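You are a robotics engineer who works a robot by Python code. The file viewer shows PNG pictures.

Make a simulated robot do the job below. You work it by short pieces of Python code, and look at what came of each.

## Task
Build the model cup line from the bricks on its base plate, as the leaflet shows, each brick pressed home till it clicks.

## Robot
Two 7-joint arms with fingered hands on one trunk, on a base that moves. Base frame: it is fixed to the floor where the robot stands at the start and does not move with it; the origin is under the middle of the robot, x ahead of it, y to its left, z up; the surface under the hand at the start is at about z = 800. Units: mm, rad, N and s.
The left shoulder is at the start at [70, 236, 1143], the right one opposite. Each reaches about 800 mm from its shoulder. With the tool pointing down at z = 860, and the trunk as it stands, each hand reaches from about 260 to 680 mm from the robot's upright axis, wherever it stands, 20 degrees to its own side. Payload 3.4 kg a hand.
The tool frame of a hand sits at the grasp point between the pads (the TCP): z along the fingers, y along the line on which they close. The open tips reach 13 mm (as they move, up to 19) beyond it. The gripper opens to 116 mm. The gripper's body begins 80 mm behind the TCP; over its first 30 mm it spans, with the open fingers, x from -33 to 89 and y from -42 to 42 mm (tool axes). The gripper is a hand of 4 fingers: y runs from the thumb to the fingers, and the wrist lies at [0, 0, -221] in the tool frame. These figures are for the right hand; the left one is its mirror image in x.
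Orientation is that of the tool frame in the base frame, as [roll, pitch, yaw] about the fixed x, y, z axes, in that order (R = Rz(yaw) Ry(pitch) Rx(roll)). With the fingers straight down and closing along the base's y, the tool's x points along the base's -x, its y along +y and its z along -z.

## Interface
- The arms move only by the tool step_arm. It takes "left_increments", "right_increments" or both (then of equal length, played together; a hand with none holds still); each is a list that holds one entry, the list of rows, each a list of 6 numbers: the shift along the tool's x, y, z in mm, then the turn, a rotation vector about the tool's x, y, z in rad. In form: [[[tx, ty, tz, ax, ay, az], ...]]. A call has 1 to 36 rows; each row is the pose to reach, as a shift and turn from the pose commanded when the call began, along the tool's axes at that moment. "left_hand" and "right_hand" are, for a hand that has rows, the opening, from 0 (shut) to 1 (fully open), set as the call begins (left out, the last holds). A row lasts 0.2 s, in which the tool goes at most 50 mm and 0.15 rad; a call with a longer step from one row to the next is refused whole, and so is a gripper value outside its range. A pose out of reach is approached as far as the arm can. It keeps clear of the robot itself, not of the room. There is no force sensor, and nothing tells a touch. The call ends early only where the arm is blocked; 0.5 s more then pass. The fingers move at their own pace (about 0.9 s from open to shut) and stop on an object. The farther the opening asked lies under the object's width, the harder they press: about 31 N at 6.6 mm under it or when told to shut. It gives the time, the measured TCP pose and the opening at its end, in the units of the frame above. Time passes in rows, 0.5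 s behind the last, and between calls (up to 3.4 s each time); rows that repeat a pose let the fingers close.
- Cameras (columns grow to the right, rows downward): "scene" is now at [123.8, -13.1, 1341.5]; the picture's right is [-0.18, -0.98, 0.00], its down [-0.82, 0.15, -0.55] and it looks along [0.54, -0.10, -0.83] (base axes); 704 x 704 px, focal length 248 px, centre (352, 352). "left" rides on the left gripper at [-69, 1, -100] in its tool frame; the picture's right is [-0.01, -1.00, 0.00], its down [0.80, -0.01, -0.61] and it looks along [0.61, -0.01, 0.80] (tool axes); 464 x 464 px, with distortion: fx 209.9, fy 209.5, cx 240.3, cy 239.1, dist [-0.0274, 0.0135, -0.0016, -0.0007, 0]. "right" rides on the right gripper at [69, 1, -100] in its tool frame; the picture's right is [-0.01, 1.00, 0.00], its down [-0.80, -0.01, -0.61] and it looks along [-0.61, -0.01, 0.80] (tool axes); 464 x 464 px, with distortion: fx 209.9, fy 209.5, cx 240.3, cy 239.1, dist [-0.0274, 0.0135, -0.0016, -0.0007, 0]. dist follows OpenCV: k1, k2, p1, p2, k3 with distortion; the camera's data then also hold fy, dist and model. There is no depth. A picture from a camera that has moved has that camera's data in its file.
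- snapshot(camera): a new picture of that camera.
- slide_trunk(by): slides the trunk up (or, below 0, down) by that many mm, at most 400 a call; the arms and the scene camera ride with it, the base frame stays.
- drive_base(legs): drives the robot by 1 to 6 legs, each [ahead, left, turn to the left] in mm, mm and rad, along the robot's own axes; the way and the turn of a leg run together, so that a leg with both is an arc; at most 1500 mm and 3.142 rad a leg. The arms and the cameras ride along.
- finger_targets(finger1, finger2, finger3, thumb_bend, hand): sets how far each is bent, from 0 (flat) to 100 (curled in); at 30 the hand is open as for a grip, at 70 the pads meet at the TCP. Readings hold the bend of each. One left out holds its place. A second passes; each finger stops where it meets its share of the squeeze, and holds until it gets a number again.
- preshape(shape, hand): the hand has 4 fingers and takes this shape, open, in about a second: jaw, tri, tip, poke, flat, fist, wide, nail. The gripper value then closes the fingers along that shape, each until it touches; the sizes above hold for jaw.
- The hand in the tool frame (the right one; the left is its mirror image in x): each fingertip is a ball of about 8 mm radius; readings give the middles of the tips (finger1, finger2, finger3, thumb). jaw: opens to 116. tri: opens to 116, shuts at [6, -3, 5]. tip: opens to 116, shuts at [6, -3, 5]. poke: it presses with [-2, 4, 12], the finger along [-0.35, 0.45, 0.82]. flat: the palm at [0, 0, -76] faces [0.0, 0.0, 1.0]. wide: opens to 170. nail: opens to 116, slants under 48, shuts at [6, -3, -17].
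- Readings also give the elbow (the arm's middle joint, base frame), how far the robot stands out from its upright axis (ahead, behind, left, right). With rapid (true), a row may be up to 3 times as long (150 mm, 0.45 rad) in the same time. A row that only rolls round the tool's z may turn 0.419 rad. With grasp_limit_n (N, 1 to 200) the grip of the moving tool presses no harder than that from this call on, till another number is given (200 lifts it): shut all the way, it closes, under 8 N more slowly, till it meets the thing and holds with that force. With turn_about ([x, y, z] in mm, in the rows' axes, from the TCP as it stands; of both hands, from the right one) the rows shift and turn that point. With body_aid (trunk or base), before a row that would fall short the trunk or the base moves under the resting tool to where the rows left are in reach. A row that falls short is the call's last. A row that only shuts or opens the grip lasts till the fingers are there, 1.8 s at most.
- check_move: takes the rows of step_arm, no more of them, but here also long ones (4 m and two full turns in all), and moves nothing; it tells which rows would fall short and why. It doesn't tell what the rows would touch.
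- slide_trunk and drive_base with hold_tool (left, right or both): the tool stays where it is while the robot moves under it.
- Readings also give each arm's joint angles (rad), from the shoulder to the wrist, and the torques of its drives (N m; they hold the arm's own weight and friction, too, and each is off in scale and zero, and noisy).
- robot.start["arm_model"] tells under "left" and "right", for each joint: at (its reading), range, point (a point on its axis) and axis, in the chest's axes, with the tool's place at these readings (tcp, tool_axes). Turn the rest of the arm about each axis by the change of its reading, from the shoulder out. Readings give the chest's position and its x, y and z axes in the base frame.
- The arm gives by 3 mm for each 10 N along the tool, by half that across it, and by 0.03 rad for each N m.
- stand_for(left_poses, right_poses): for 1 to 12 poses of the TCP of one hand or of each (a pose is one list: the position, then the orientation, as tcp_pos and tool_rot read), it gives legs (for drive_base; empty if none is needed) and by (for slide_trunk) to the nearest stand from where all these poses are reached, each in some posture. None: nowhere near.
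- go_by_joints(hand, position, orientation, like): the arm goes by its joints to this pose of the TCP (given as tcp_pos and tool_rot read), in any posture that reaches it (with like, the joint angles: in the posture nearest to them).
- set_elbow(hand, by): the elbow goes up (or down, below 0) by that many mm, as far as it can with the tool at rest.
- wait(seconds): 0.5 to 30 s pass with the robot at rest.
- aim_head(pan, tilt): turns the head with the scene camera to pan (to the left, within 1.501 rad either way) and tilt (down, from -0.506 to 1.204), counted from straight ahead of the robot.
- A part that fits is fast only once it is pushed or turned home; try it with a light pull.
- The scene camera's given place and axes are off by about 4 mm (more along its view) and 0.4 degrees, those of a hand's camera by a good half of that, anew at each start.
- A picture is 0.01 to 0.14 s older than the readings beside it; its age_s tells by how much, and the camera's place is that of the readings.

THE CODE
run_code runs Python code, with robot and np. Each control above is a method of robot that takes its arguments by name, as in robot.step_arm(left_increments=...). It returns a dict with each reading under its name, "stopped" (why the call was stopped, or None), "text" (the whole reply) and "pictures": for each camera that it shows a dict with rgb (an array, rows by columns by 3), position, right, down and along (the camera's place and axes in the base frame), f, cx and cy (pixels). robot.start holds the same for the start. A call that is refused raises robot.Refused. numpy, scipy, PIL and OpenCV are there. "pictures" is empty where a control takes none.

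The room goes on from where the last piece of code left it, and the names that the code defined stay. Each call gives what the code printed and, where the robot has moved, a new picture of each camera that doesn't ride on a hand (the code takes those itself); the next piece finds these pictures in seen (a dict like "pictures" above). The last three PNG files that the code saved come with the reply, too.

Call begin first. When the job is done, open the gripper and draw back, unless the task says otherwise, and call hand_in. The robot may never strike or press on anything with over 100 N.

Request:
begin()

```text
The code runs in /workdir/runs/start0.
time: 0.0
left_tcp_pos: [430.6, 167.2, 1069.4]
left_tool_rot: [-3.141, -0.002, 3.141]
left_gripper_width: 115.8
left_shape: jaw
left_bend: [30.0, 30.0, 30.0, 30.0]
left_fingertips: [[-18.2, 66.2, 4.6], [19.2, 66.2, 5.2], [19.3, -65.8, 5.4], [-19.1, -65.7, 5.1]]
left_joint angles: [1.58, 0.747, -1.115, 1.854, -1.428, 2.011, -0.433]
left_joint torques: [11.98, -0.25, 6.01, 0.62, -0.02, 0.06, -0.1]
left_elbow: [288.2, 402.3, 1156.4]
right_tcp_pos: [392.5, -267.5, 1049.9]
right_tool_rot: [3.14, -0.001, 3.142]
right_gripper_width: 115.9
right_shape: jaw
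right_bend: [30.0, 30.0, 30.0, 30.0]
right_fingertips: [[18.7, 66.2, 5.2], [-18.8, 65.3, 5.6], [-18.9, -66.9, 4.8], [19.1, -65.7, 6.1]]
right_joint angles: [1.424, 1.127, -0.97, 2.066, 1.745, -2.011, -0.613]
right_joint torques: [9.04, 0.55, 5.81, -0.46, 0.0, -0.11, -0.02]
right_elbow: [208.9, -472.5, 1137.6]
trunk travel left (down, up): [-650.0, 290.0]
robot x, y, heading: [-1.5, -3.7, 0.004]
stands out: [527.0, 263.0, 476.0, 547.0]
chest position: [2.3, -1.9, 1143.6]
chest axes: [[1.0, 0.0, -0.0026], [0.0, 1.0, 0.0004], [0.0026, -0.0004, 1.0]]
head pan, tilt: [-0.176, 0.983]
at 0 s; pictures: scene
```

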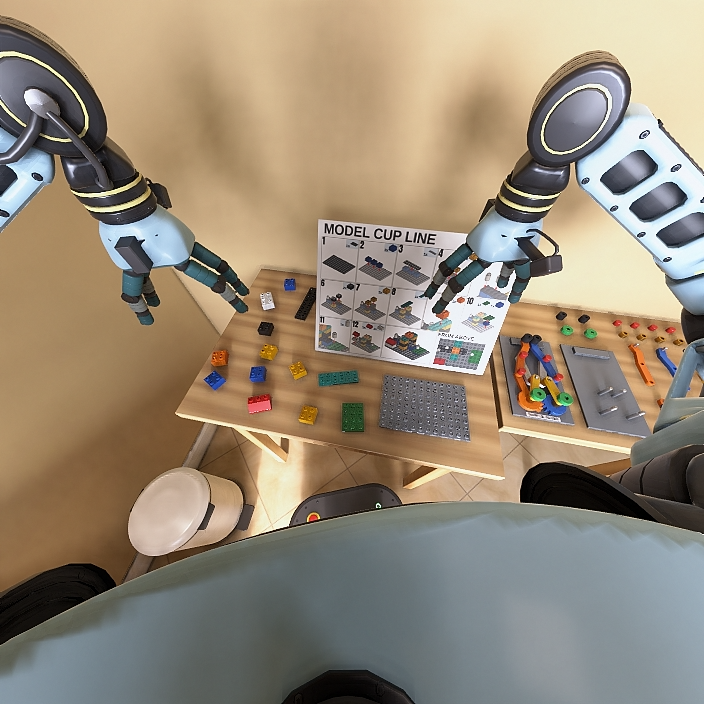

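```python
from PIL import Image
import numpy as np, cv2
print(robot.start.keys())
print(robot.start['arm_model'])
def save(p,name,scale=1,crop=None):
    im=Image.fromarray(p['rgb'])
    if crop: im=im.crop(crop)
    if scale!=1: im=im.resize((int(im.width*scale),int(im.height*scale)),Image.LANCZOS)
    im.save(name)
r=robot.snapshot(camera='right'); print(r['text']); print({k:v for k,v in r['pictures']['right'].items() if k!='rgb'})
save(r['pictures']['right'],'r.png',2)
r=robot.snapshot(camera='left'); save(r['pictures']['left'],'l.png',2)
s=robot.start['pictures']['scene']; save(s,'s.png',3,(170,200,520,490))
```

```text
dict_keys(['stopped', 'text', 'time', 'left_tcp_pos', 'left_tool_rot', 'left_gripper_width', 'left_shape', 'left_bend', 'left_fingertips', 'left_joint angles', 'left_joint torques', 'left_elbow', 'right_tcp_pos', 'right_tool_rot', 'right_gripper_width', 'right_shape', 'right_bend', 'right_fingertips', 'right_joint angles', 'right_joint torques', 'right_elbow', 'trunk travel left (down, up)', 'robot x, y, heading', 'stands out', 'chest position', 'chest axes', 'head pan, tilt', 'pictures', 'arm_model'])
{'left': {'at': [1.579, 0.74752, -1.11439, 1.85302, -1.4282, 2.01062, -0.43214], 'range': [[-1.15192, 2.96706], [-0.40143, 2.56563], [-2.56563, 2.56563], [0.03491, 2.51327], [-2.86234, 2.86234], [-2.00713, 2.00713], [-3.00197, 3.00197]], 'point': [[67.0, 169.7, 0.2], [67.0, 236.6, 0.2], [127.2, 292.3, 0.8], [285.0, 403.6, 15.1], [346.6, 337.3, 60.4], [424.5, 167.8, 148.7], [424.7, 167.8, 93.7]], 'axis': [[0.0, -1.0, 0.0004], [-0.0108, 0.0004, 0.9999], [-0.7333, -0.6798, -0.0076], [0.3093, -0.3236, -0.8942], [-0.3773, 0.8214, -0.4277], [0.908, 0.4189, 0.0036], [-0.0042, 0.0004, 1.0]], 'slides': [False, False, False, False, False, False, False], 'tcp': [425.4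, 167.7, -72.7], 'tool_axes': [[-1.0, 0.0, -0.0042], [0.0, 1.0, -0.0004], [0.0042, -0.0004, -1.0]]}, 'right': {'at': [1.42454, 1.12783, -0.97075, 2.06595, 1.74533, -2.00992, -0.61331], 'range': [[-1.15192, 2.96706], [-0.40143, 2.56563], [-2.56563, 2.56563], [0.03491, 2.51327], [-2.86234, 2.86234], [-2.00713, 2.00713], [-3.00197, 3.00197]], 'point': [[67.0, -168.7, 0.3], [67.0, -235.6, 0.4], [101.8, -309.8, -4.6], [206.5, -472.6, -3.4], [278.8, -418.6, 42.7], [385.9, -265.7, 130.7], [386.1, -265.8, 75.7]], 'axis': [[0.0, -1.0, 0.0004], [-0.1432, -0.0004, -0.9897], [0.4242, -0.9035, -0.061], [-0.3867, -0.2417, 0.89], [0.5189, 0.7408, 0.4266], [0.8179, -0.5753, 0.0042], [0.0044, -0.001, -1.0]], 'slides': [False, False, False, False, False, False, False], 'tcp': [386.8, -266.0, -90.7], 'tool_axes': [[-1.0, -0.0003, -0.0044], [-0.0003, 1.0, -0.001], [0.0044, -0.001, -1.0]]}}
taken
{'position': array([ 323.5, -266.4, 1150. ]), 'right': array([ 9.e-03,  1.e+00, -9.e-04]), 'down': array([ 0.7953, -0.0066,  0.6061]), 'along': array([ 0.6061, -0.0062, -0.7954]), 'f': 209.9, 'cx': 240.3, 'cy': 239.1, 'fy': 209.5, 'dist': array([-0.0274,  0.0135, -0.0016, -0.0007,  0.    ]), 'model': 'radial', 'age_s': 0.035}
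at 0 s; pictures: r.png, l.png, s.png
```

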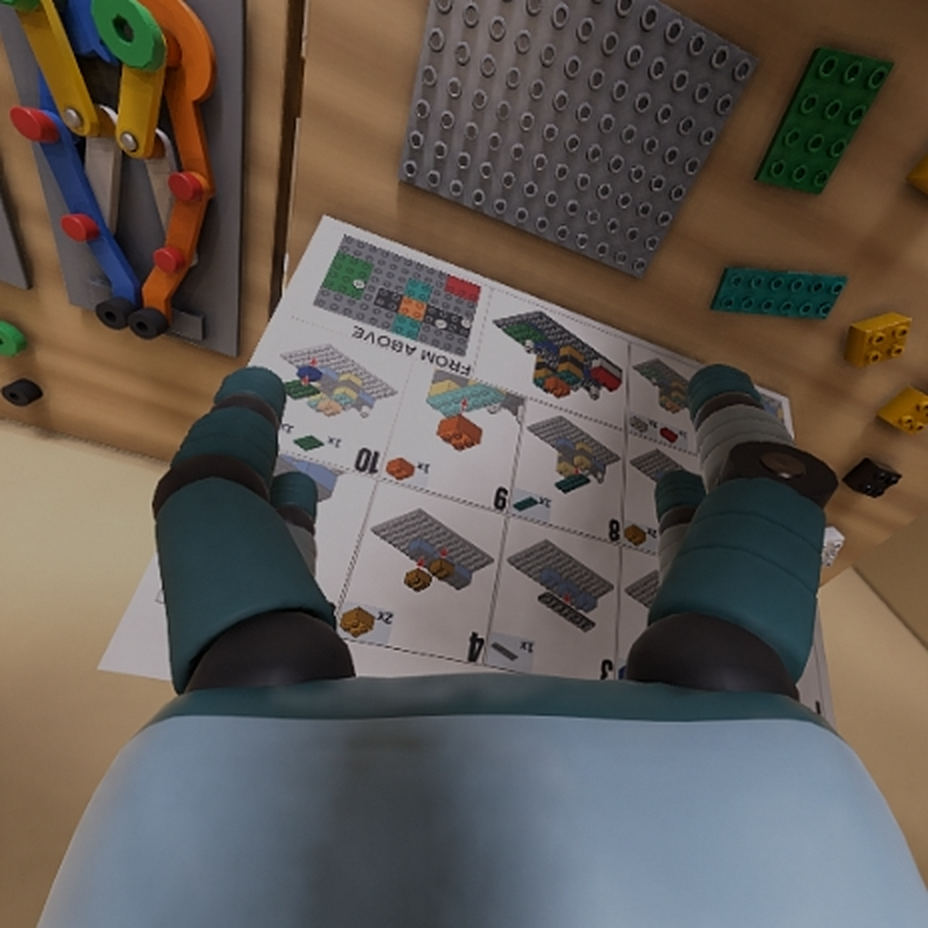

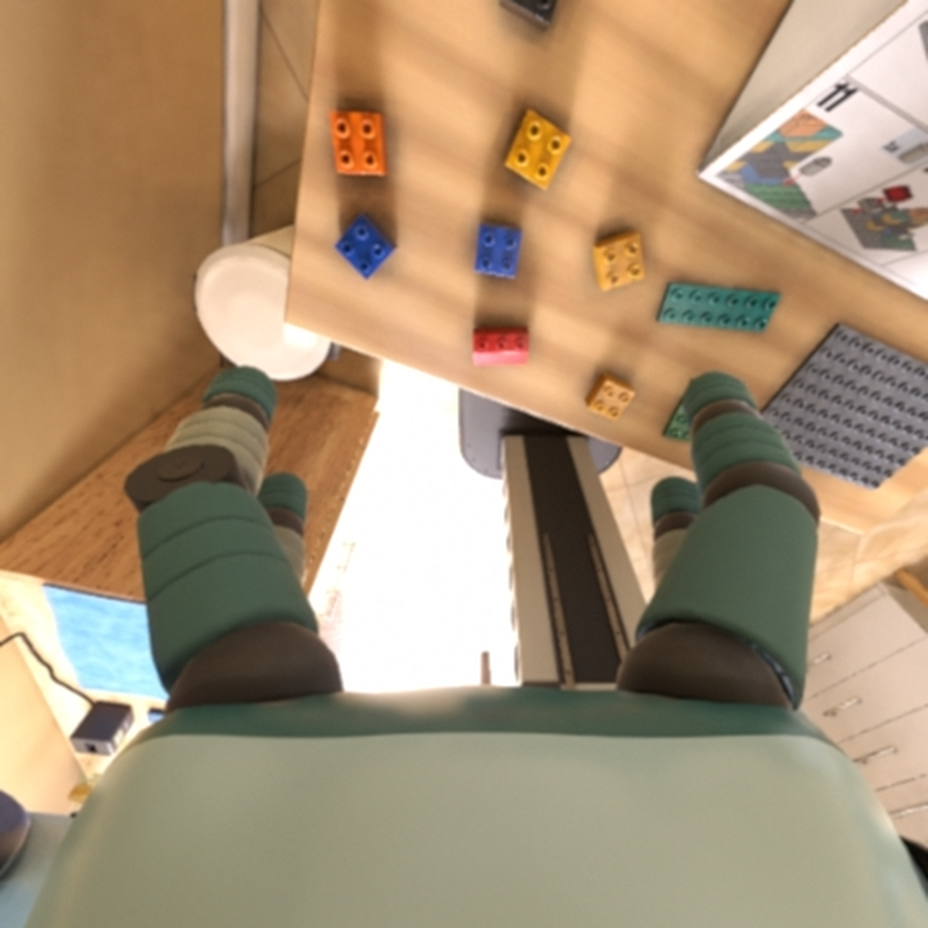

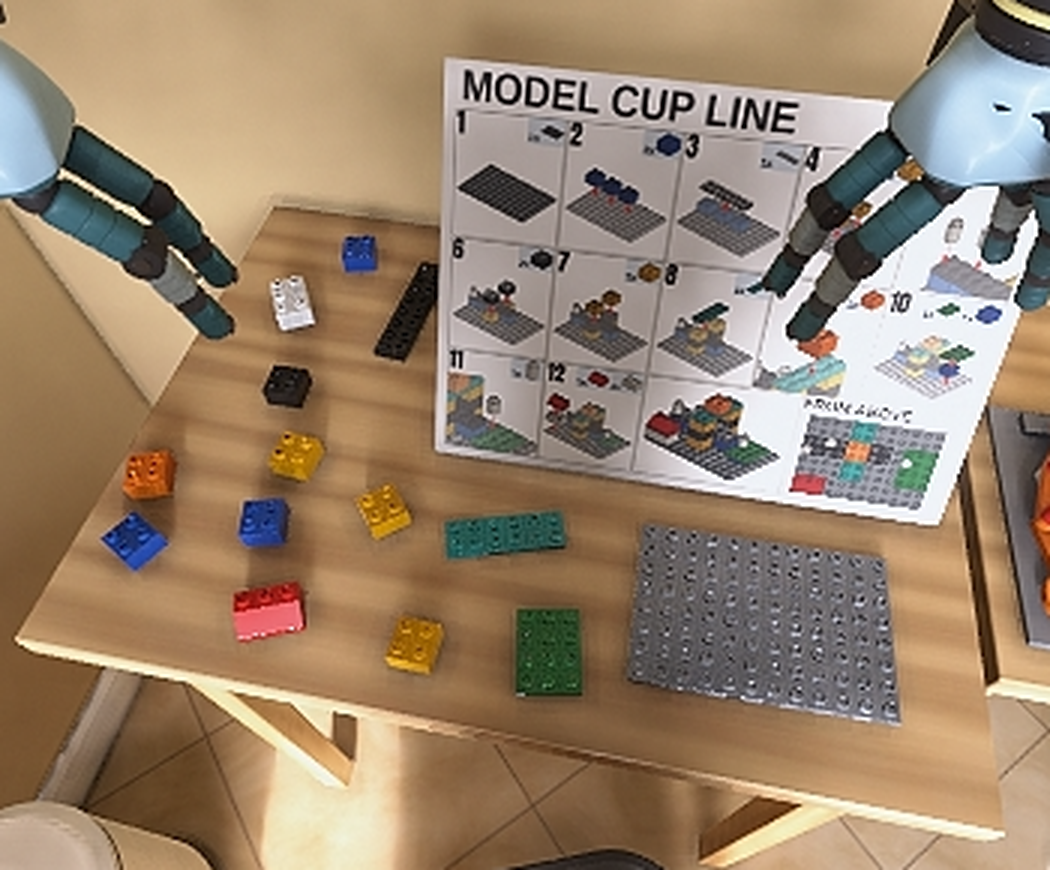

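```python
from scipy.spatial.transform import Rotation as Rot
import pickle, time
def ray(p,u,v):
    if 'dist' in p:
        K=np.array([[p['f'],0,p['cx']],[0,p['fy'],p['cy']],[0,0,1.]])
        x,y=cv2.undistortPoints(np.array([[[u,v]]],float),K,np.array(p['dist'],float))[0,0]
    else:
        x,y=(u-p['cx'])/p['f'],(v-p['cy'])/p['f']
    d=x*np.array(p['right'])+y*np.array(p['down'])+np.array(p['along'])
    return np.array(p['position'],float),d/np.linalg.norm(d)
def onz(p,u,v,z):
    o,d=ray(p,u,v); return o+d*(z-o[2])/d[2]
def proj(p,P):
    P=np.atleast_2d(np.array(P,float))-np.array(p['position'])
    X=P@np.array(p['right']);Y=P@np.array(p['down']);Z=P@np.array(p['along'])
    x,y=X/Z,Y/Z
    if 'dist' in p:
        k1,k2,p1,p2,k3=p['dist']; r2=x*x+y*y; rad=1+k1*r2+k2*r2*r2+k3*r2**3
        x,y=x*rad+2*p1*x*y+p2*(r2+2*x*x), y*rad+p1*(r2+2*y*y)+2*p2*x*y
    return np.stack([x*p['f']+p['cx'],y*p.get('fy',p['f'])+p['cy']],1)
def tri(obs):
    A=np.zeros((3,3));b=np.zeros(3)
    for p,u,v in obs:
        o,d=ray(p,u,v);M=np.eye(3)-np.outer(d,d);A+=M;b+=M@o
    X=np.linalg.solve(A,b)
    return X,[np.round(proj(p,X)[0]-[u,v],1) for p,u,v in obs]
S0=robot.start['pictures']['scene']
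R0=robot.snapshot(camera='right')['pictures']['right']
L0=robot.snapshot(camera='left')['pictures']['left']
c=lambda x,y:(170+x/3,200+y/3)
print('leaf BR',tri([(S0,*c(938,523)),(R0,325/2,216/2)]))
print('leaf BL',tri([(S0,*c(436,450)),(L0,700/2,176/2)]))
print('plate far R',tri([(S0,*c(886,556)),(R0,400/2,178/2)]))
print('plate far L',tri([(S0,*c(641,524)),(R0,640/2,278/2),(L0,838/2,322/2)]))
print('plate near L',tri([(S0,*c(628,680)),(R0,760/2,57/2)]))
print('orange',tri([(S0,*c(148,468)),(L0,358/2,142/2)]))
for n,xy in dict(tNL=(18,640),tNR=(1002,832),tFL=(274,207),pNR=(900,720),lTL=(446,58)).items(): print(n,onz(S0,*c(*xy),800))
print(S0.keys(), {k:v for k,v in S0.items() if k!='rgb'})
```

```text
leaf BR (array([ 352.01946655, -375.73084668,  809.90629296]), [array([-0.5, -0.2]), array([-0.8, -0.7])])
leaf BL (array([492.12965387,  16.59711056, 813.53278703]), [array([ 0.1, -0.2]), array([-0.5,  0.3])])
plate far R (array([ 330.95540945, -320.54783353,  812.03542834]), [array([-0.5, -0.2]), array([-0.7, -0.8])])
plate far L (array([ 395.00810998, -142.44587683,  802.03135446]), [array([0.6, 0.5]), array([ 1.7, -0.8]), array([ 1.3, -1.6])])
plate near L (array([ 274.95863739, -100.12987995,  800.5410977 ]), [array([-0.3, -0.3]), array([-0.2, -0.9])])
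orange (array([506.81978332, 248.43239453, 826.84049123]), [array([ 1.3, -0.4]), array([-2.1,  1. ])])
tNL [384.16102525 343.56437929 800.        ]
tNR [ 134.17474956 -318.44241351  800.        ]
tFL [863.12279328 166.02628927 800.        ]
pNR [ 212.77075706 -283.69255145  800.        ]
lTL [1141.1581694   -56.75760147  800.        ]
dict_keys(['position', 'right', 'down', 'along', 'f', 'cx', 'cy', 'age_s', 'rgb']) {'position': array([ 123.8,  -13.1, 1341.5]), 'right': array([-1.759e-01, -9.844e-01,  1.000e-04]), 'down': array([-0.82  ,  0.1465, -0.5533]), 'along': array([ 0.5446, -0.0973, -0.833 ]), 'f': 247.5, 'cx': 352.0, 'cy': 352.0, 'age_s': 0.023}
at 0 s; pictures: none, as the robot has not moved
```

```python
from scipy.optimize import least_squares
BL=np.array([492.1,16.6,811]);BR=np.array([352,-375.7,811])
eu=(BR-BL)/np.linalg.norm(BR-BL); nn=np.array([-eu[1],eu[0],0]); print(eu,nn)
def f(x):
    a,h=x; up=np.cos(a)*nn+np.sin(a)*np.array([0,0,1])
    return np.r_[proj(S0,BL+h*up)[0]-c(446,58), proj(R0,BR+h*up)[0]-[99/2,668/2]]
s=least_squares(f,[1,297]);print(s.x,np.degrees(s.x[0]),s.fun)
a,LH=s.x; ev=np.cos(a)*nn+np.sin(a)*np.array([0,0,1]); en=np.cross(eu,ev); print(ev,en)
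ST={'r':robot.start}
LOG=[]
def upd(r):
    ST['r']=r; return r
def pose(h,r=None):
    r=r or ST['r']; return np.array(r[h+'_tcp_pos'],float),Rot.from_euler('xyz',r[h+'_tool_rot']).as_matrix()
CMD={h:pose(h) for h in('left','right')}
def rows_to(p0,R0_,way,step=40,astep=0.12):
    rows=[];pp,RR=p0,R0_
    for p1,R1 in way:
        rv=Rot.from_matrix(RR.T@R1).as_rotvec()
        n=max(1,int(np.ceil(np.linalg.norm(p1-pp)/step-1e-9)),int(np.ceil(np.linalg.norm(rv)/astep-1e-9)))
        for i in range(1,n+1):
            t=i/n;p=pp+(p1-pp)*t;R=RR@Rot.from_rotvec(rv*t).as_matrix()
            rows.append((p,R))
        pp,RR=p1,R1
    return rows
def rel(p0,R0_,rows):
    return [[float(v) for v in np.r_[R0_.T@(p-p0),Rot.from_matrix(R0_.T@R).as_rotvec()]] for p,R in rows]
def check(h,way):
    p0,R0_=CMD[h]
    r=robot.check_move(**{h+'_increments':[rel(p0,R0_,way)]}); return r['text']
def move(h,p=None,R=None,way=None,grip=None,step=40,astep=0.12,hold=0,quiet=False,**kw):
    p0,R0_=CMD[h]
    if way is None: way=[(p0 if p is None else np.array(p,float),R0_ if R is None else R)]
    rows=rows_to(p0,R0_,way,step,astep); rows+= [rows[-1]]*hold
    while rows:
        ch,rows=rows[:36],rows[36:]
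        a={h+'_increments':[rel(*CMD[h],ch)]}
        if grip is not None: a[h+'_hand']=float(grip)
        a.update(kw)
        r=upd(robot.step_arm(**a)); CMD[h]=ch[-1]
        if r['stopped']:
            print('STOPPED',r['stopped']); print(r['text']); CMD[h]=pose(h); break
    pm,Rm=pose(h)
    if not quiet: print(h,'at',pm,'err',np.round(pm-CMD[h][0],1),'rot err',np.round(Rot.from_matrix(Rm@CMD[h][1].T).as_rotvec(),3),'w',r[h+'_gripper_width'])
    return r
def snap(cam):
    r=robot.snapshot(camera=cam); p=r['pictures'][cam]
    if cam!='scene': p['tcp']=pose(cam)
    return p
def down(yaw_deg):
    # fingers down; tool y along base y turned by yaw
    return Rot.from_euler('z',yaw_deg,degrees=True).as_matrix()@np.diag([-1.,1,-1])
def rect(p,O,ex,ey,w,h,s):
    xs,ys=np.meshgrid((np.arange(int(w*s))+.5)/s,(np.arange(int(h*s))+.5)/s)
    P=O+xs[...,None]*ex+ys[...,None]*ey
    uv=proj(p,P.reshape(-1,3)).reshape(xs.shape+(2,)).astype(np.float32)
    return cv2.remap(p['rgb'],uv[...,0],uv[...,1],cv2.INTER_CUBIC)
Image.fromarray(rect(S0,BL+LH*ev,eu,-ev,420,LH,2.5)).save('a.png')
print(robot.snapshot(camera='right').keys())
```

```text
[-0.33632119 -0.94174734  0.        ] [ 0.94174734 -0.33632119  0.        ]
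[  1.04687925 291.34012004] 59.98176285502447 [-0.67529322  4.56460972  0.32332517  2.05607982]
[ 0.47113324 -0.16825329  0.86586621] [-0.8154272   0.29120915  0.50027563]
dict_keys(['stopped', 'text', 'taken', 'pictures'])
at 0 s; pictures: a.png
```

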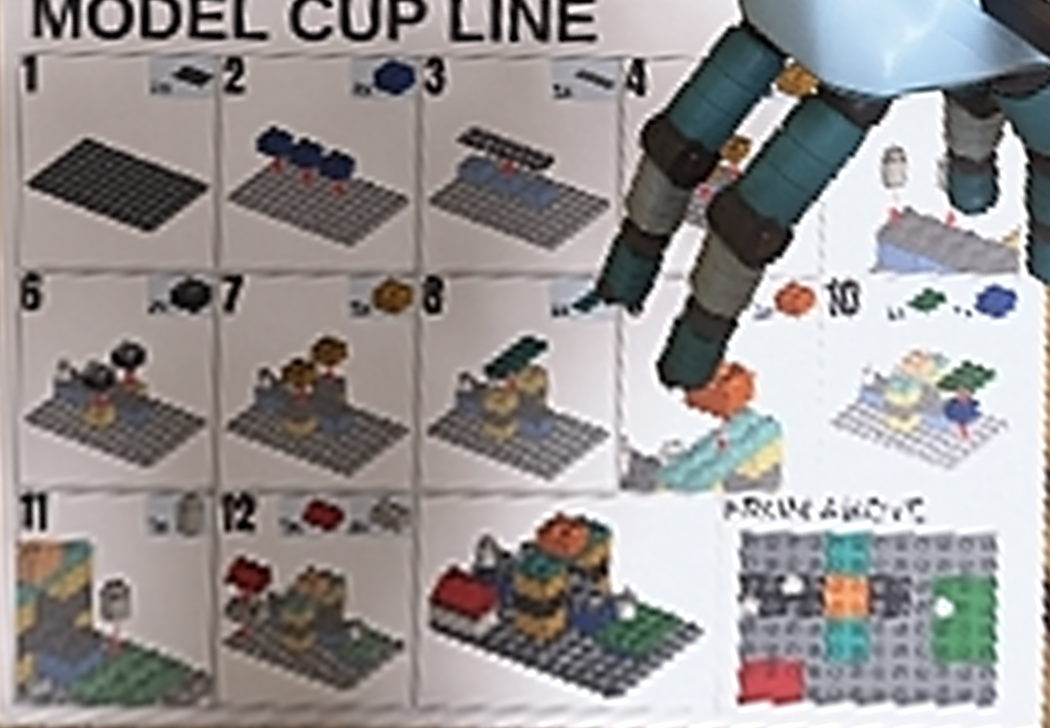

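```python
def leafpose(u,v,d=150,tilt=8):
    # right camera at distance d above leaflet point (u,v); tool z 'tilt' deg below the normal
    t=np.radians(tilt)
    z=-en*np.cos(t)-ev*np.sin(t); y=-eu; x=np.cross(y,z)
    R=np.stack([x,y,z],1)
    cam=BL+u*eu+v*ev+d*en
    return cam-R@np.array([69,1,-100.]),R
def eul(R): return [float(v) for v in Rot.from_matrix(R).as_euler('xyz')]
ps=[]
for u in (60,210,360):
    for v in (40,130,210):
        p,R=leafpose(u,v); ps.append([*map(float,p),*eul(R)]); print(u,v,np.round(p),np.round((p-BL)@en))
print(robot.stand_for(right_poses=ps)['text'])
```

```text
60 40 [482. -45. 913.] 41.0
60 130 [525. -60. 991.] 41.0
60 210 [ 562.  -73. 1061.] 41.0
210 40 [ 432. -186.  913.] 41.0
210 130 [ 474. -201.  991.] 41.0
210 210 [ 512. -215. 1061.] 41.0
360 40 [ 381. -327.  913.] 41.0
360 130 [ 424. -342.  991.] 41.0
360 210 [ 462. -356. 1061.] 41.0
legs: [[-75.0, 0.0, 0.0]]
by: 0.0
at 0 s; pictures: scene
```

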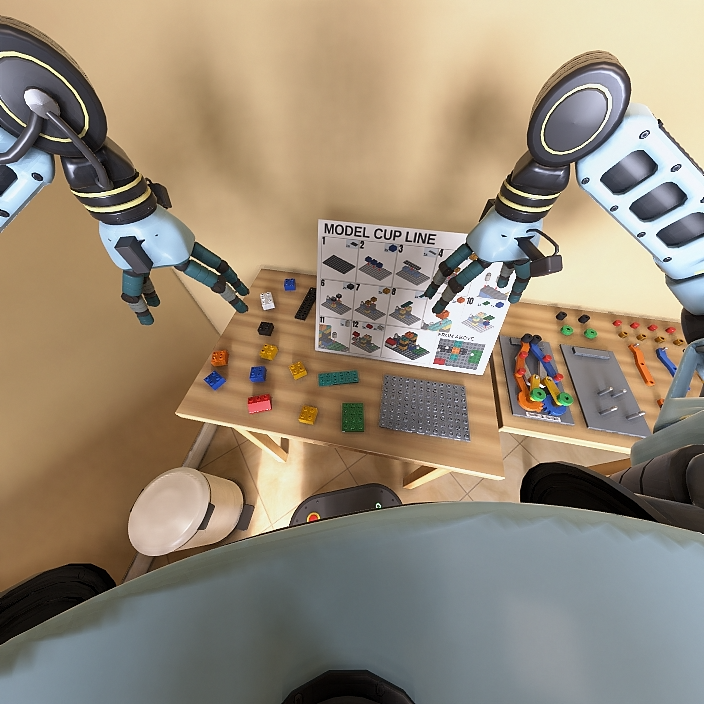

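```python
r=upd(robot.drive_base(legs=[[-70,0,0],[0,0,-0.345]])); print(r['text'])
CMD={h:pose(h) for h in('left','right')}
way=[leafpose(360,210,170),leafpose(360,130),leafpose(360,40),leafpose(210,40),leafpose(60,40),leafpose(60,130),leafpose(60,210),leafpose(210,210)]
print(check('right',way))
```

```text
time: 2.3
left_tcp_pos: [393.6, 10.3, 1068.6]
left_tool_rot: [-3.142, -0.001, 2.796]
left_gripper_width: 115.8
left_shape: jaw
left_bend: [30.0, 30.0, 30.0, 30.0]
left_fingertips: [[-18.2, 66.2, 4.6], [19.2, 66.2, 5.2], [19.3, -65.8, 5.4], [-19.1, -65.7, 5.1]]
left_joint angles: [1.578, 0.745, -1.115, 1.852, -1.429, 2.011, -0.433]
left_joint torques: [11.38, 0.58, 5.95, 1.0, 0.05, 0.04, -0.01]
left_elbow: [340.0, 282.8, 1157.1]
right_tcp_pos: [208.8, -383.6, 1050.1]
right_tool_rot: [3.14, -0.002, 2.796]
right_gripper_width: 115.9
right_shape: jaw
right_bend: [30.0, 30.0, 30.0, 30.0]
right_fingertips: [[18.7, 66.2, 5.2], [-18.8, 65.3, 5.6], [-18.9, -66.9, 4.8], [19.1, -65.7, 6.1]]
right_joint angles: [1.424, 1.127, -0.97, 2.065, 1.745, -2.011, -0.614]
right_joint torques: [9.28, 0.35, 5.85, -0.12, 0.03, -0.19, 0.0]
right_elbow: [-33.5, -517.6, 1139.8]
trunk travel left (down, up): [-650.0, 290.0]
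robot x, y, heading: [-67.7, 0.6, -0.347]
stands out: [527.0, 263.0, 476.0, 546.0]
chest position: [-67.1, -1.6, 1142.9]
chest axes: [[0.9407, -0.3392, -0.0029], [0.3392, 0.9407, 0.0], [0.0027, -0.001, 1.0]]
head pan, tilt: [-0.176, 0.983]
right hand would fall short: row 5, 6, 7, 8 (row 5: the arm would meet the other arm; short by 69.0 mm and 0.0 rad; another posture of the arm reaches the last pose; with body_aid the robot looks for a place from which the rows are in reach)
right fingertips at the last pose, as now bent (base frame): [[526.0, -150.0, 1043.0], [548.0, -157.0, 1073.0], [503.0, -282.0, 1073.0], [481.0, -274.0, 1043.0]]
at 2 s; pictures: scene
```

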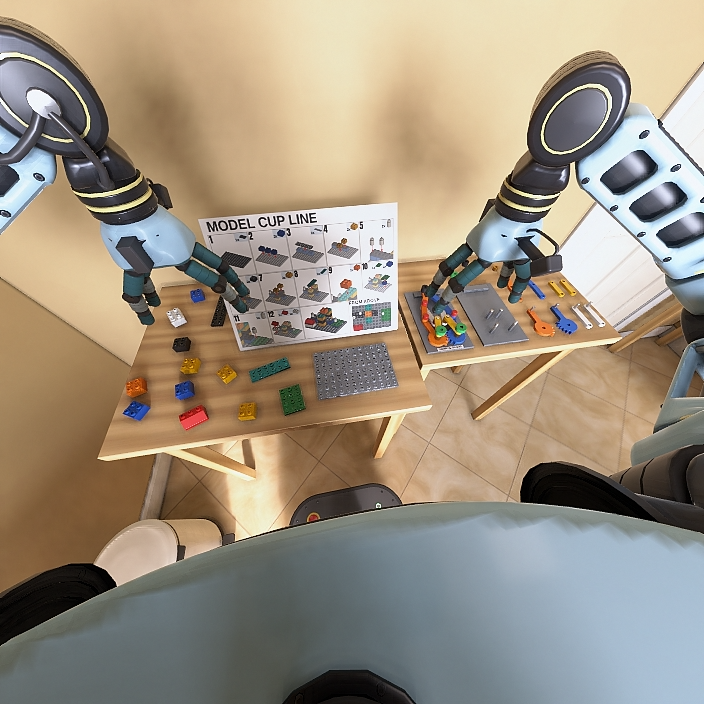

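```python
S1=seen['scene']
print('wall base',onz(S1,152,505,0),onz(S1,163,460,0),onz(S0,200,430,0),onz(S0,135,575,0))
move('left',[380,170,1080])
move('right',*leafpose(350,210,175))
LP=[snap('right')]
save(LP[-1],'a.png',2)
```

```text
wall base [540.07240157 722.96385728   0.        ] [722.79992303 653.26174058   0.        ] [648.72098122 723.84800024   0.        ] [ 83.49823024 891.35158273   0.        ]
left at [ 377.3  172.1 1080.4] err [-2.7  2.1  0.4] rot err [0. 0. 0.] w 115.8
right at [ 444.7 -337.7 1073.4] err [0.2 1.4 0.3] rot err [-0.003  0.009 -0.003] w 115.9
at 7 s; pictures: scene, a.png
```

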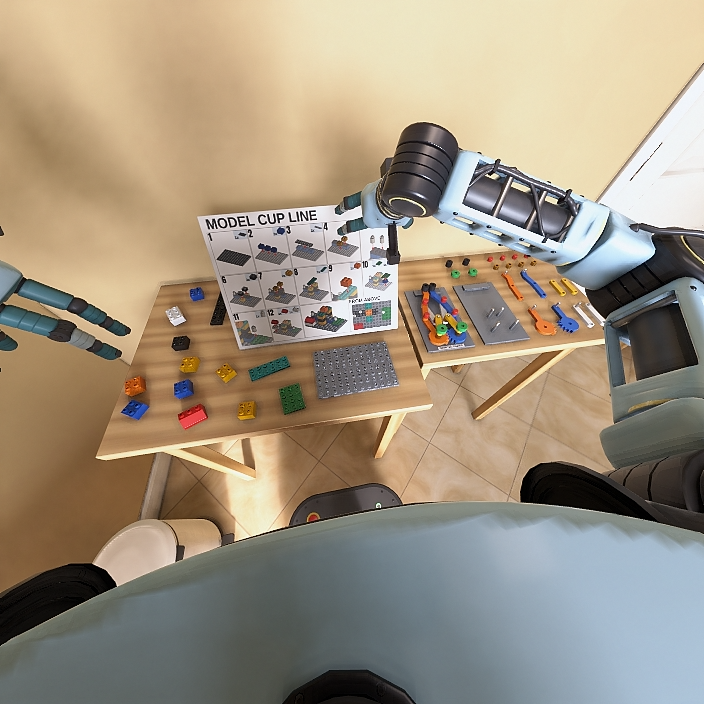

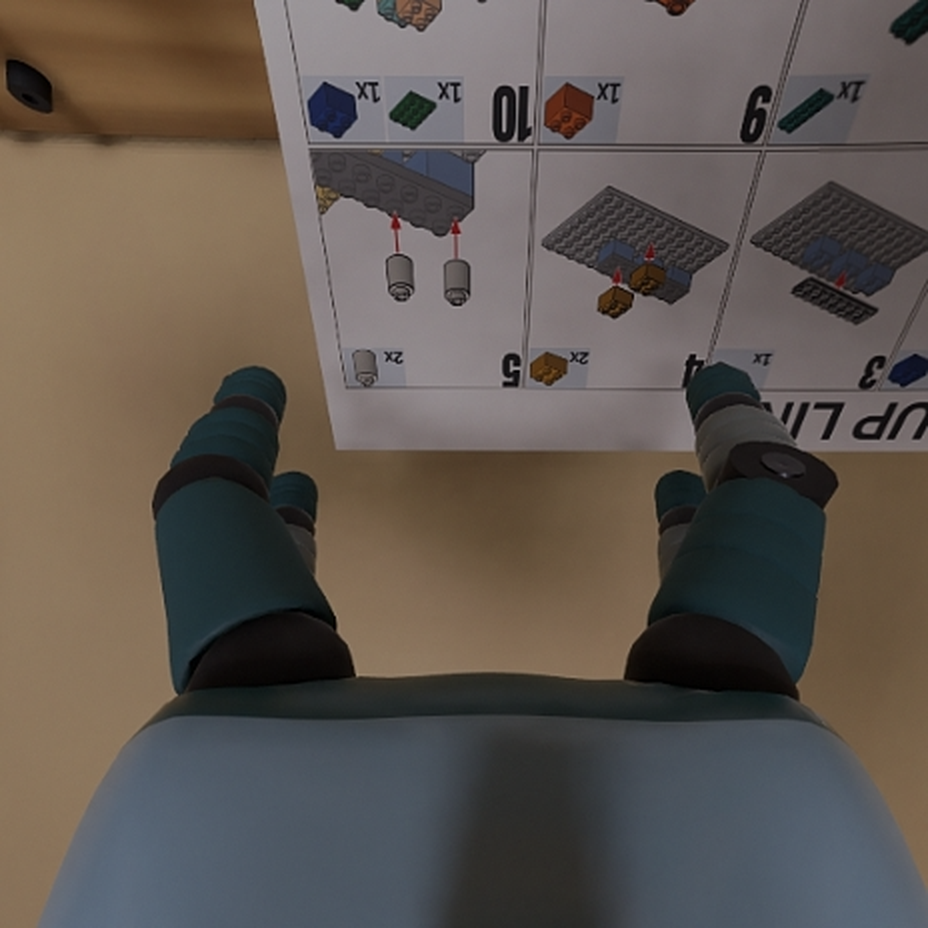

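```python
X,e=tri([(LP[0],336/2,449/2),(S1,397,203),(R0,99/2,668/2)]); print(X,e,(X-BL)@eu,(X-BL)@ev,(X-BL)@en)
X,e=tri([(S0,*c(446,58)),(S1,198,216)]); print(X,e,(X-BL)@eu,(X-BL)@ev,(X-BL)@en)
pts=[(370,205),(290,205),(210,205),(125,205),(45,120),(125,120),(210,120),(290,120),(370,120),(360,30),(230,30),(130,30),(45,30)]
print(check('right',[leafpose(u,v,140,6) for u,v in pts]))
```

```text
[ 496.30334821 -432.4615611  1061.88377969] [array([ 0.5, -0.7]), array([0.1, 1.6]), array([-2.9,  4.7])] 421.48885678270875 294.76821193739227 -8.687321134664266
[ 598.61152389  -35.59589369 1091.03675248] [array([ 1. , -1.3]), array([-0.6,  1.5])] 13.33326175466381 301.43761263172973 38.043246421096065
every row is in reach
right fingertips at the last pose, as now bent (base frame): [[505.0, 33.0, 886.0], [526.0, 25.0, 916.0], [482.0, -99.0, 917.0], [461.0, -92.0, 886.0]]
at 7 s; pictures: scene
```

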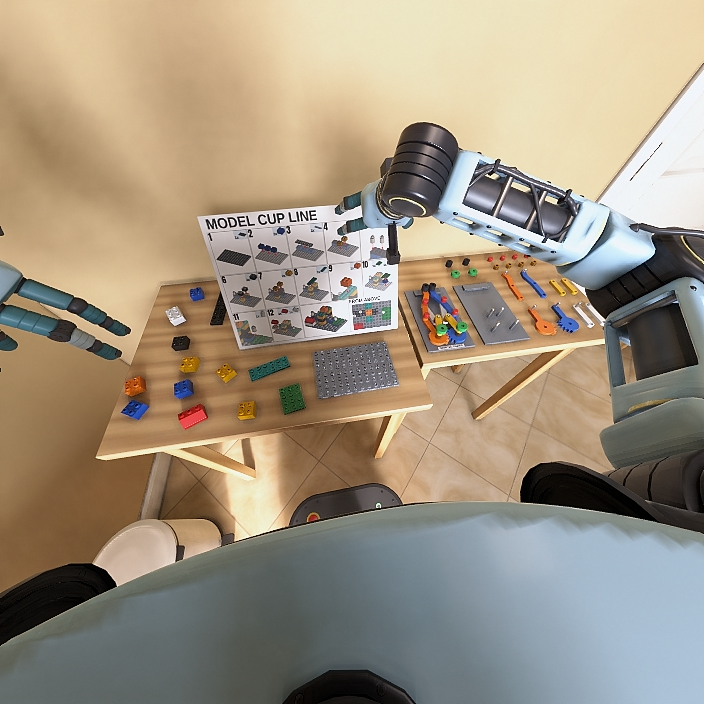

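```python
LPS={}
for u,v in pts[:4]:
    move('right',*leafpose(u,v,142,6),step=25,hold=1)
    LPS[(u,v)]=snap('right')
def leafrect(k,u0,v1,w,h,s=8,off=-4):
    im=rect(LPS[k],BL+u0*eu+v1*ev+off*en,eu,-ev,w,h,s).astype(float)
    im=np.clip(im/np.percentile(im,90,axis=(0,1))*240,0,255).astype(np.uint8)
    return im
Image.fromarray(np.hstack([leafrect((125,205),65,285,120,110,6),leafrect((210,205),150,285,120,110,6)])).save('a.png')
Image.fromarray(np.hstack([leafrect((290,205),230,285,120,110,6),leafrect((370,205),310,285,120,110,6)])).save('b.png')
save(LPS[(125,205)],'c.png',2)
```

```text
right at [ 462.3 -366.4 1058.1] err [-0.2  0.4  1.6] rot err [ 0.     0.    -0.004] w 115.9
right at [ 488.  -292.  1058.1] err [-1.4 -0.6  1.6] rot err [ 0.     0.    -0.004] w 115.9
right at [ 515.1 -214.9 1056.6] err [-1.2  1.2  0.1] rot err [ 0.     0.    -0.002] w 115.9
right at [ 544.7 -136.3 1056.1] err [-0.2 -0.3 -0.4] rot err [ 0.     0.    -0.004] w 115.9
at 14 s; pictures: scene, a.png, b.png, c.png
```

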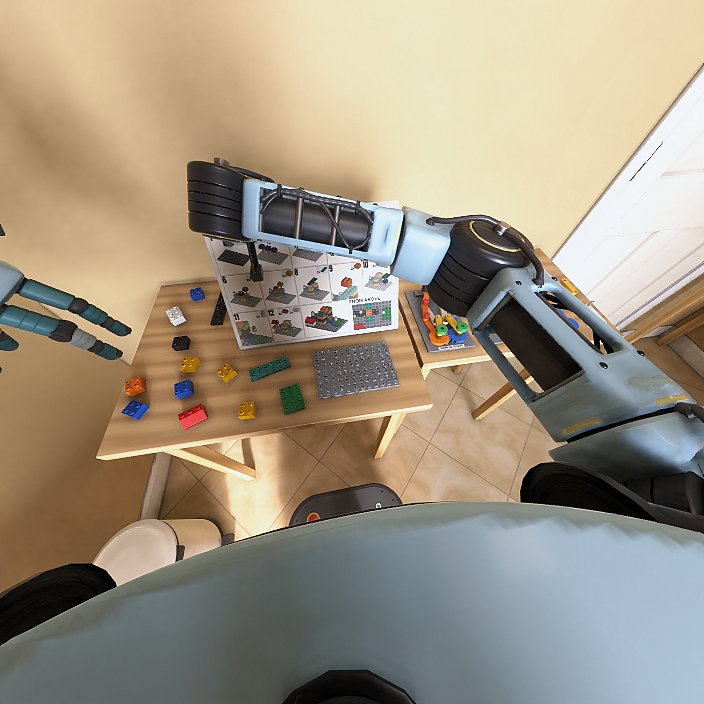

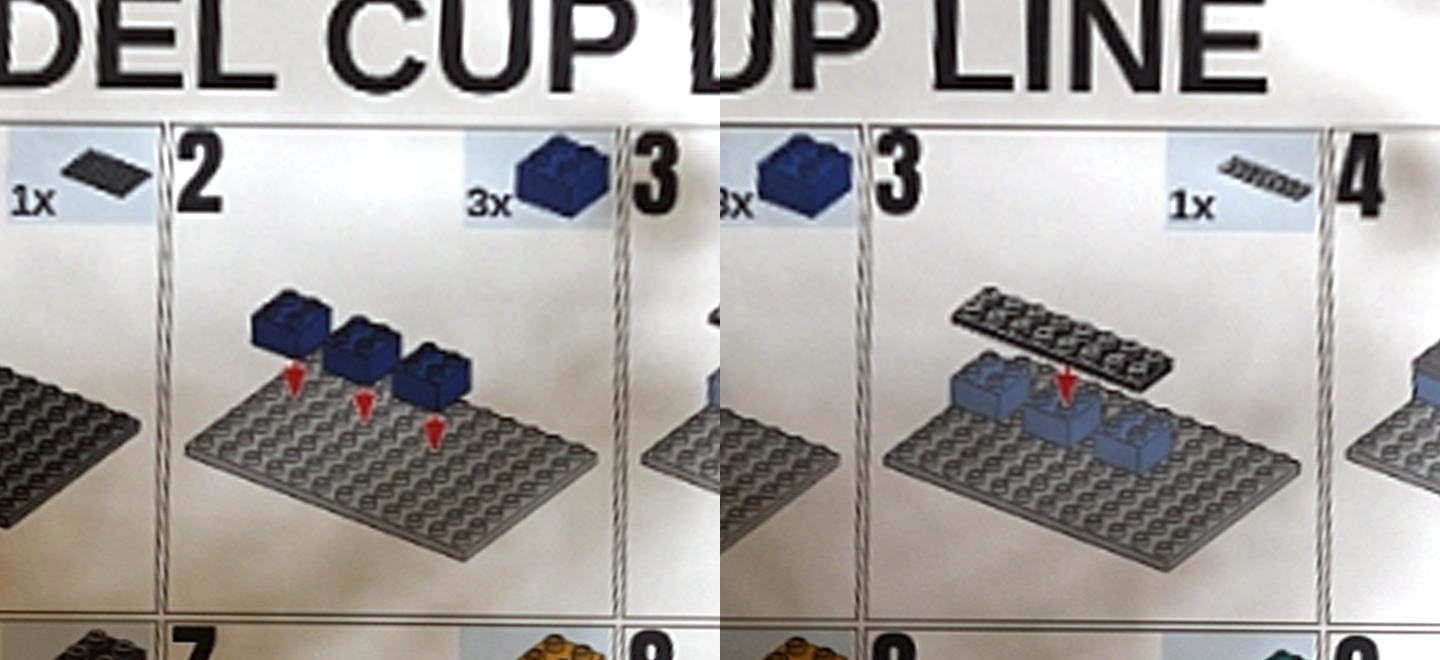

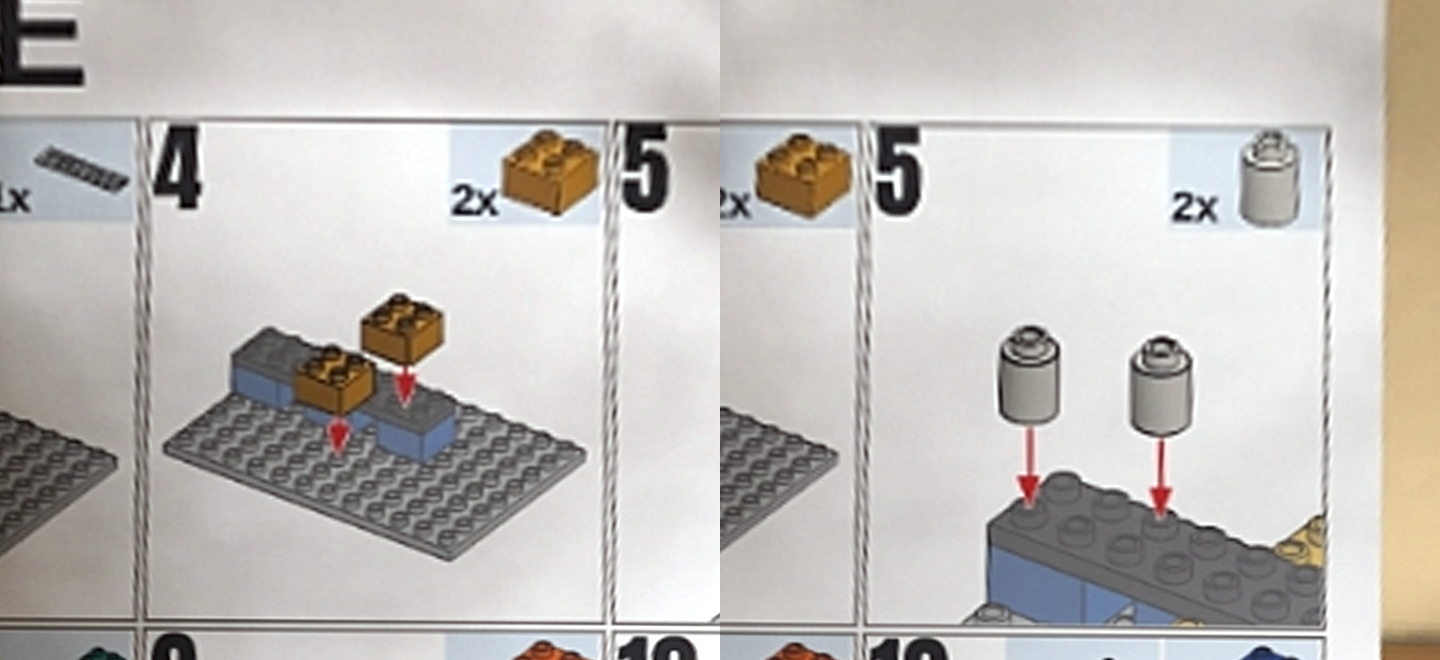

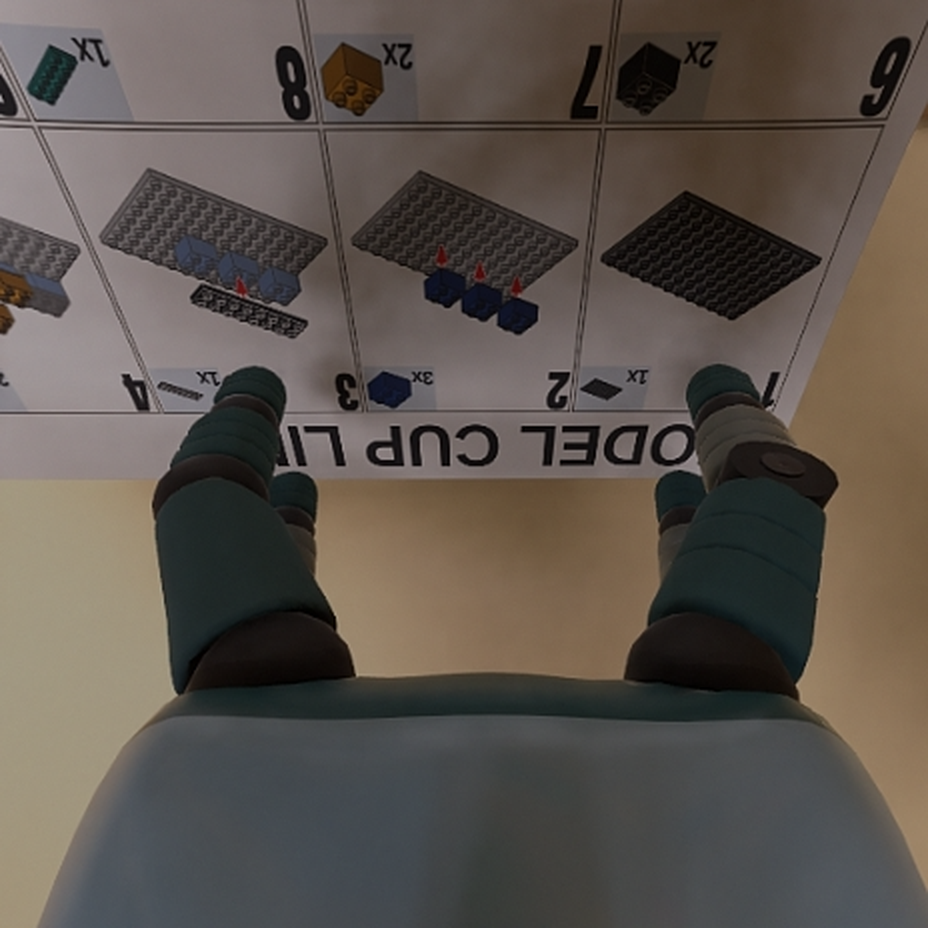

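```python
for u,v in pts[4:9]:
    move('right',*leafpose(u,v,142,6),step=25,hold=1)
    LPS[(u,v)]=snap('right')
Image.fromarray(np.hstack([leafrect((45,120),0,190,95,100,8),leafrect((125,120),80,190,95,100,8)])).save('a.png')
Image.fromarray(np.hstack([leafrect((210,120),162,190,95,100,8),leafrect((290,120),245,190,95,100,8)])).save('b.png')
Image.fromarray(leafrect((370,120),325,190,95,100,10)).save('c.png')
```

```text
right at [531.3 -46.  984.6] err [-0.5  0.4  1.7] rot err [ 0.     0.    -0.004] w 115.9
right at [ 504.3 -120.6  983.8] err [-0.6  1.1  0.9] rot err [ 0.     0.    -0.002] w 115.9
right at [ 475.5 -200.6  983.5] err [-0.8  1.2  0.6] rot err [ 0.     0.    -0.002] w 115.9
right at [ 447.3 -276.7  984. ] err [-2.1  0.4  1.1] rot err [ 0.     0.    -0.002] w 115.9
right at [ 421.  -352.   984.1] err [-1.5  0.5  1.2] rot err [ 0.     0.    -0.002] w 115.9
at 21 s; pictures: scene, a.png, b.png, c.png
```

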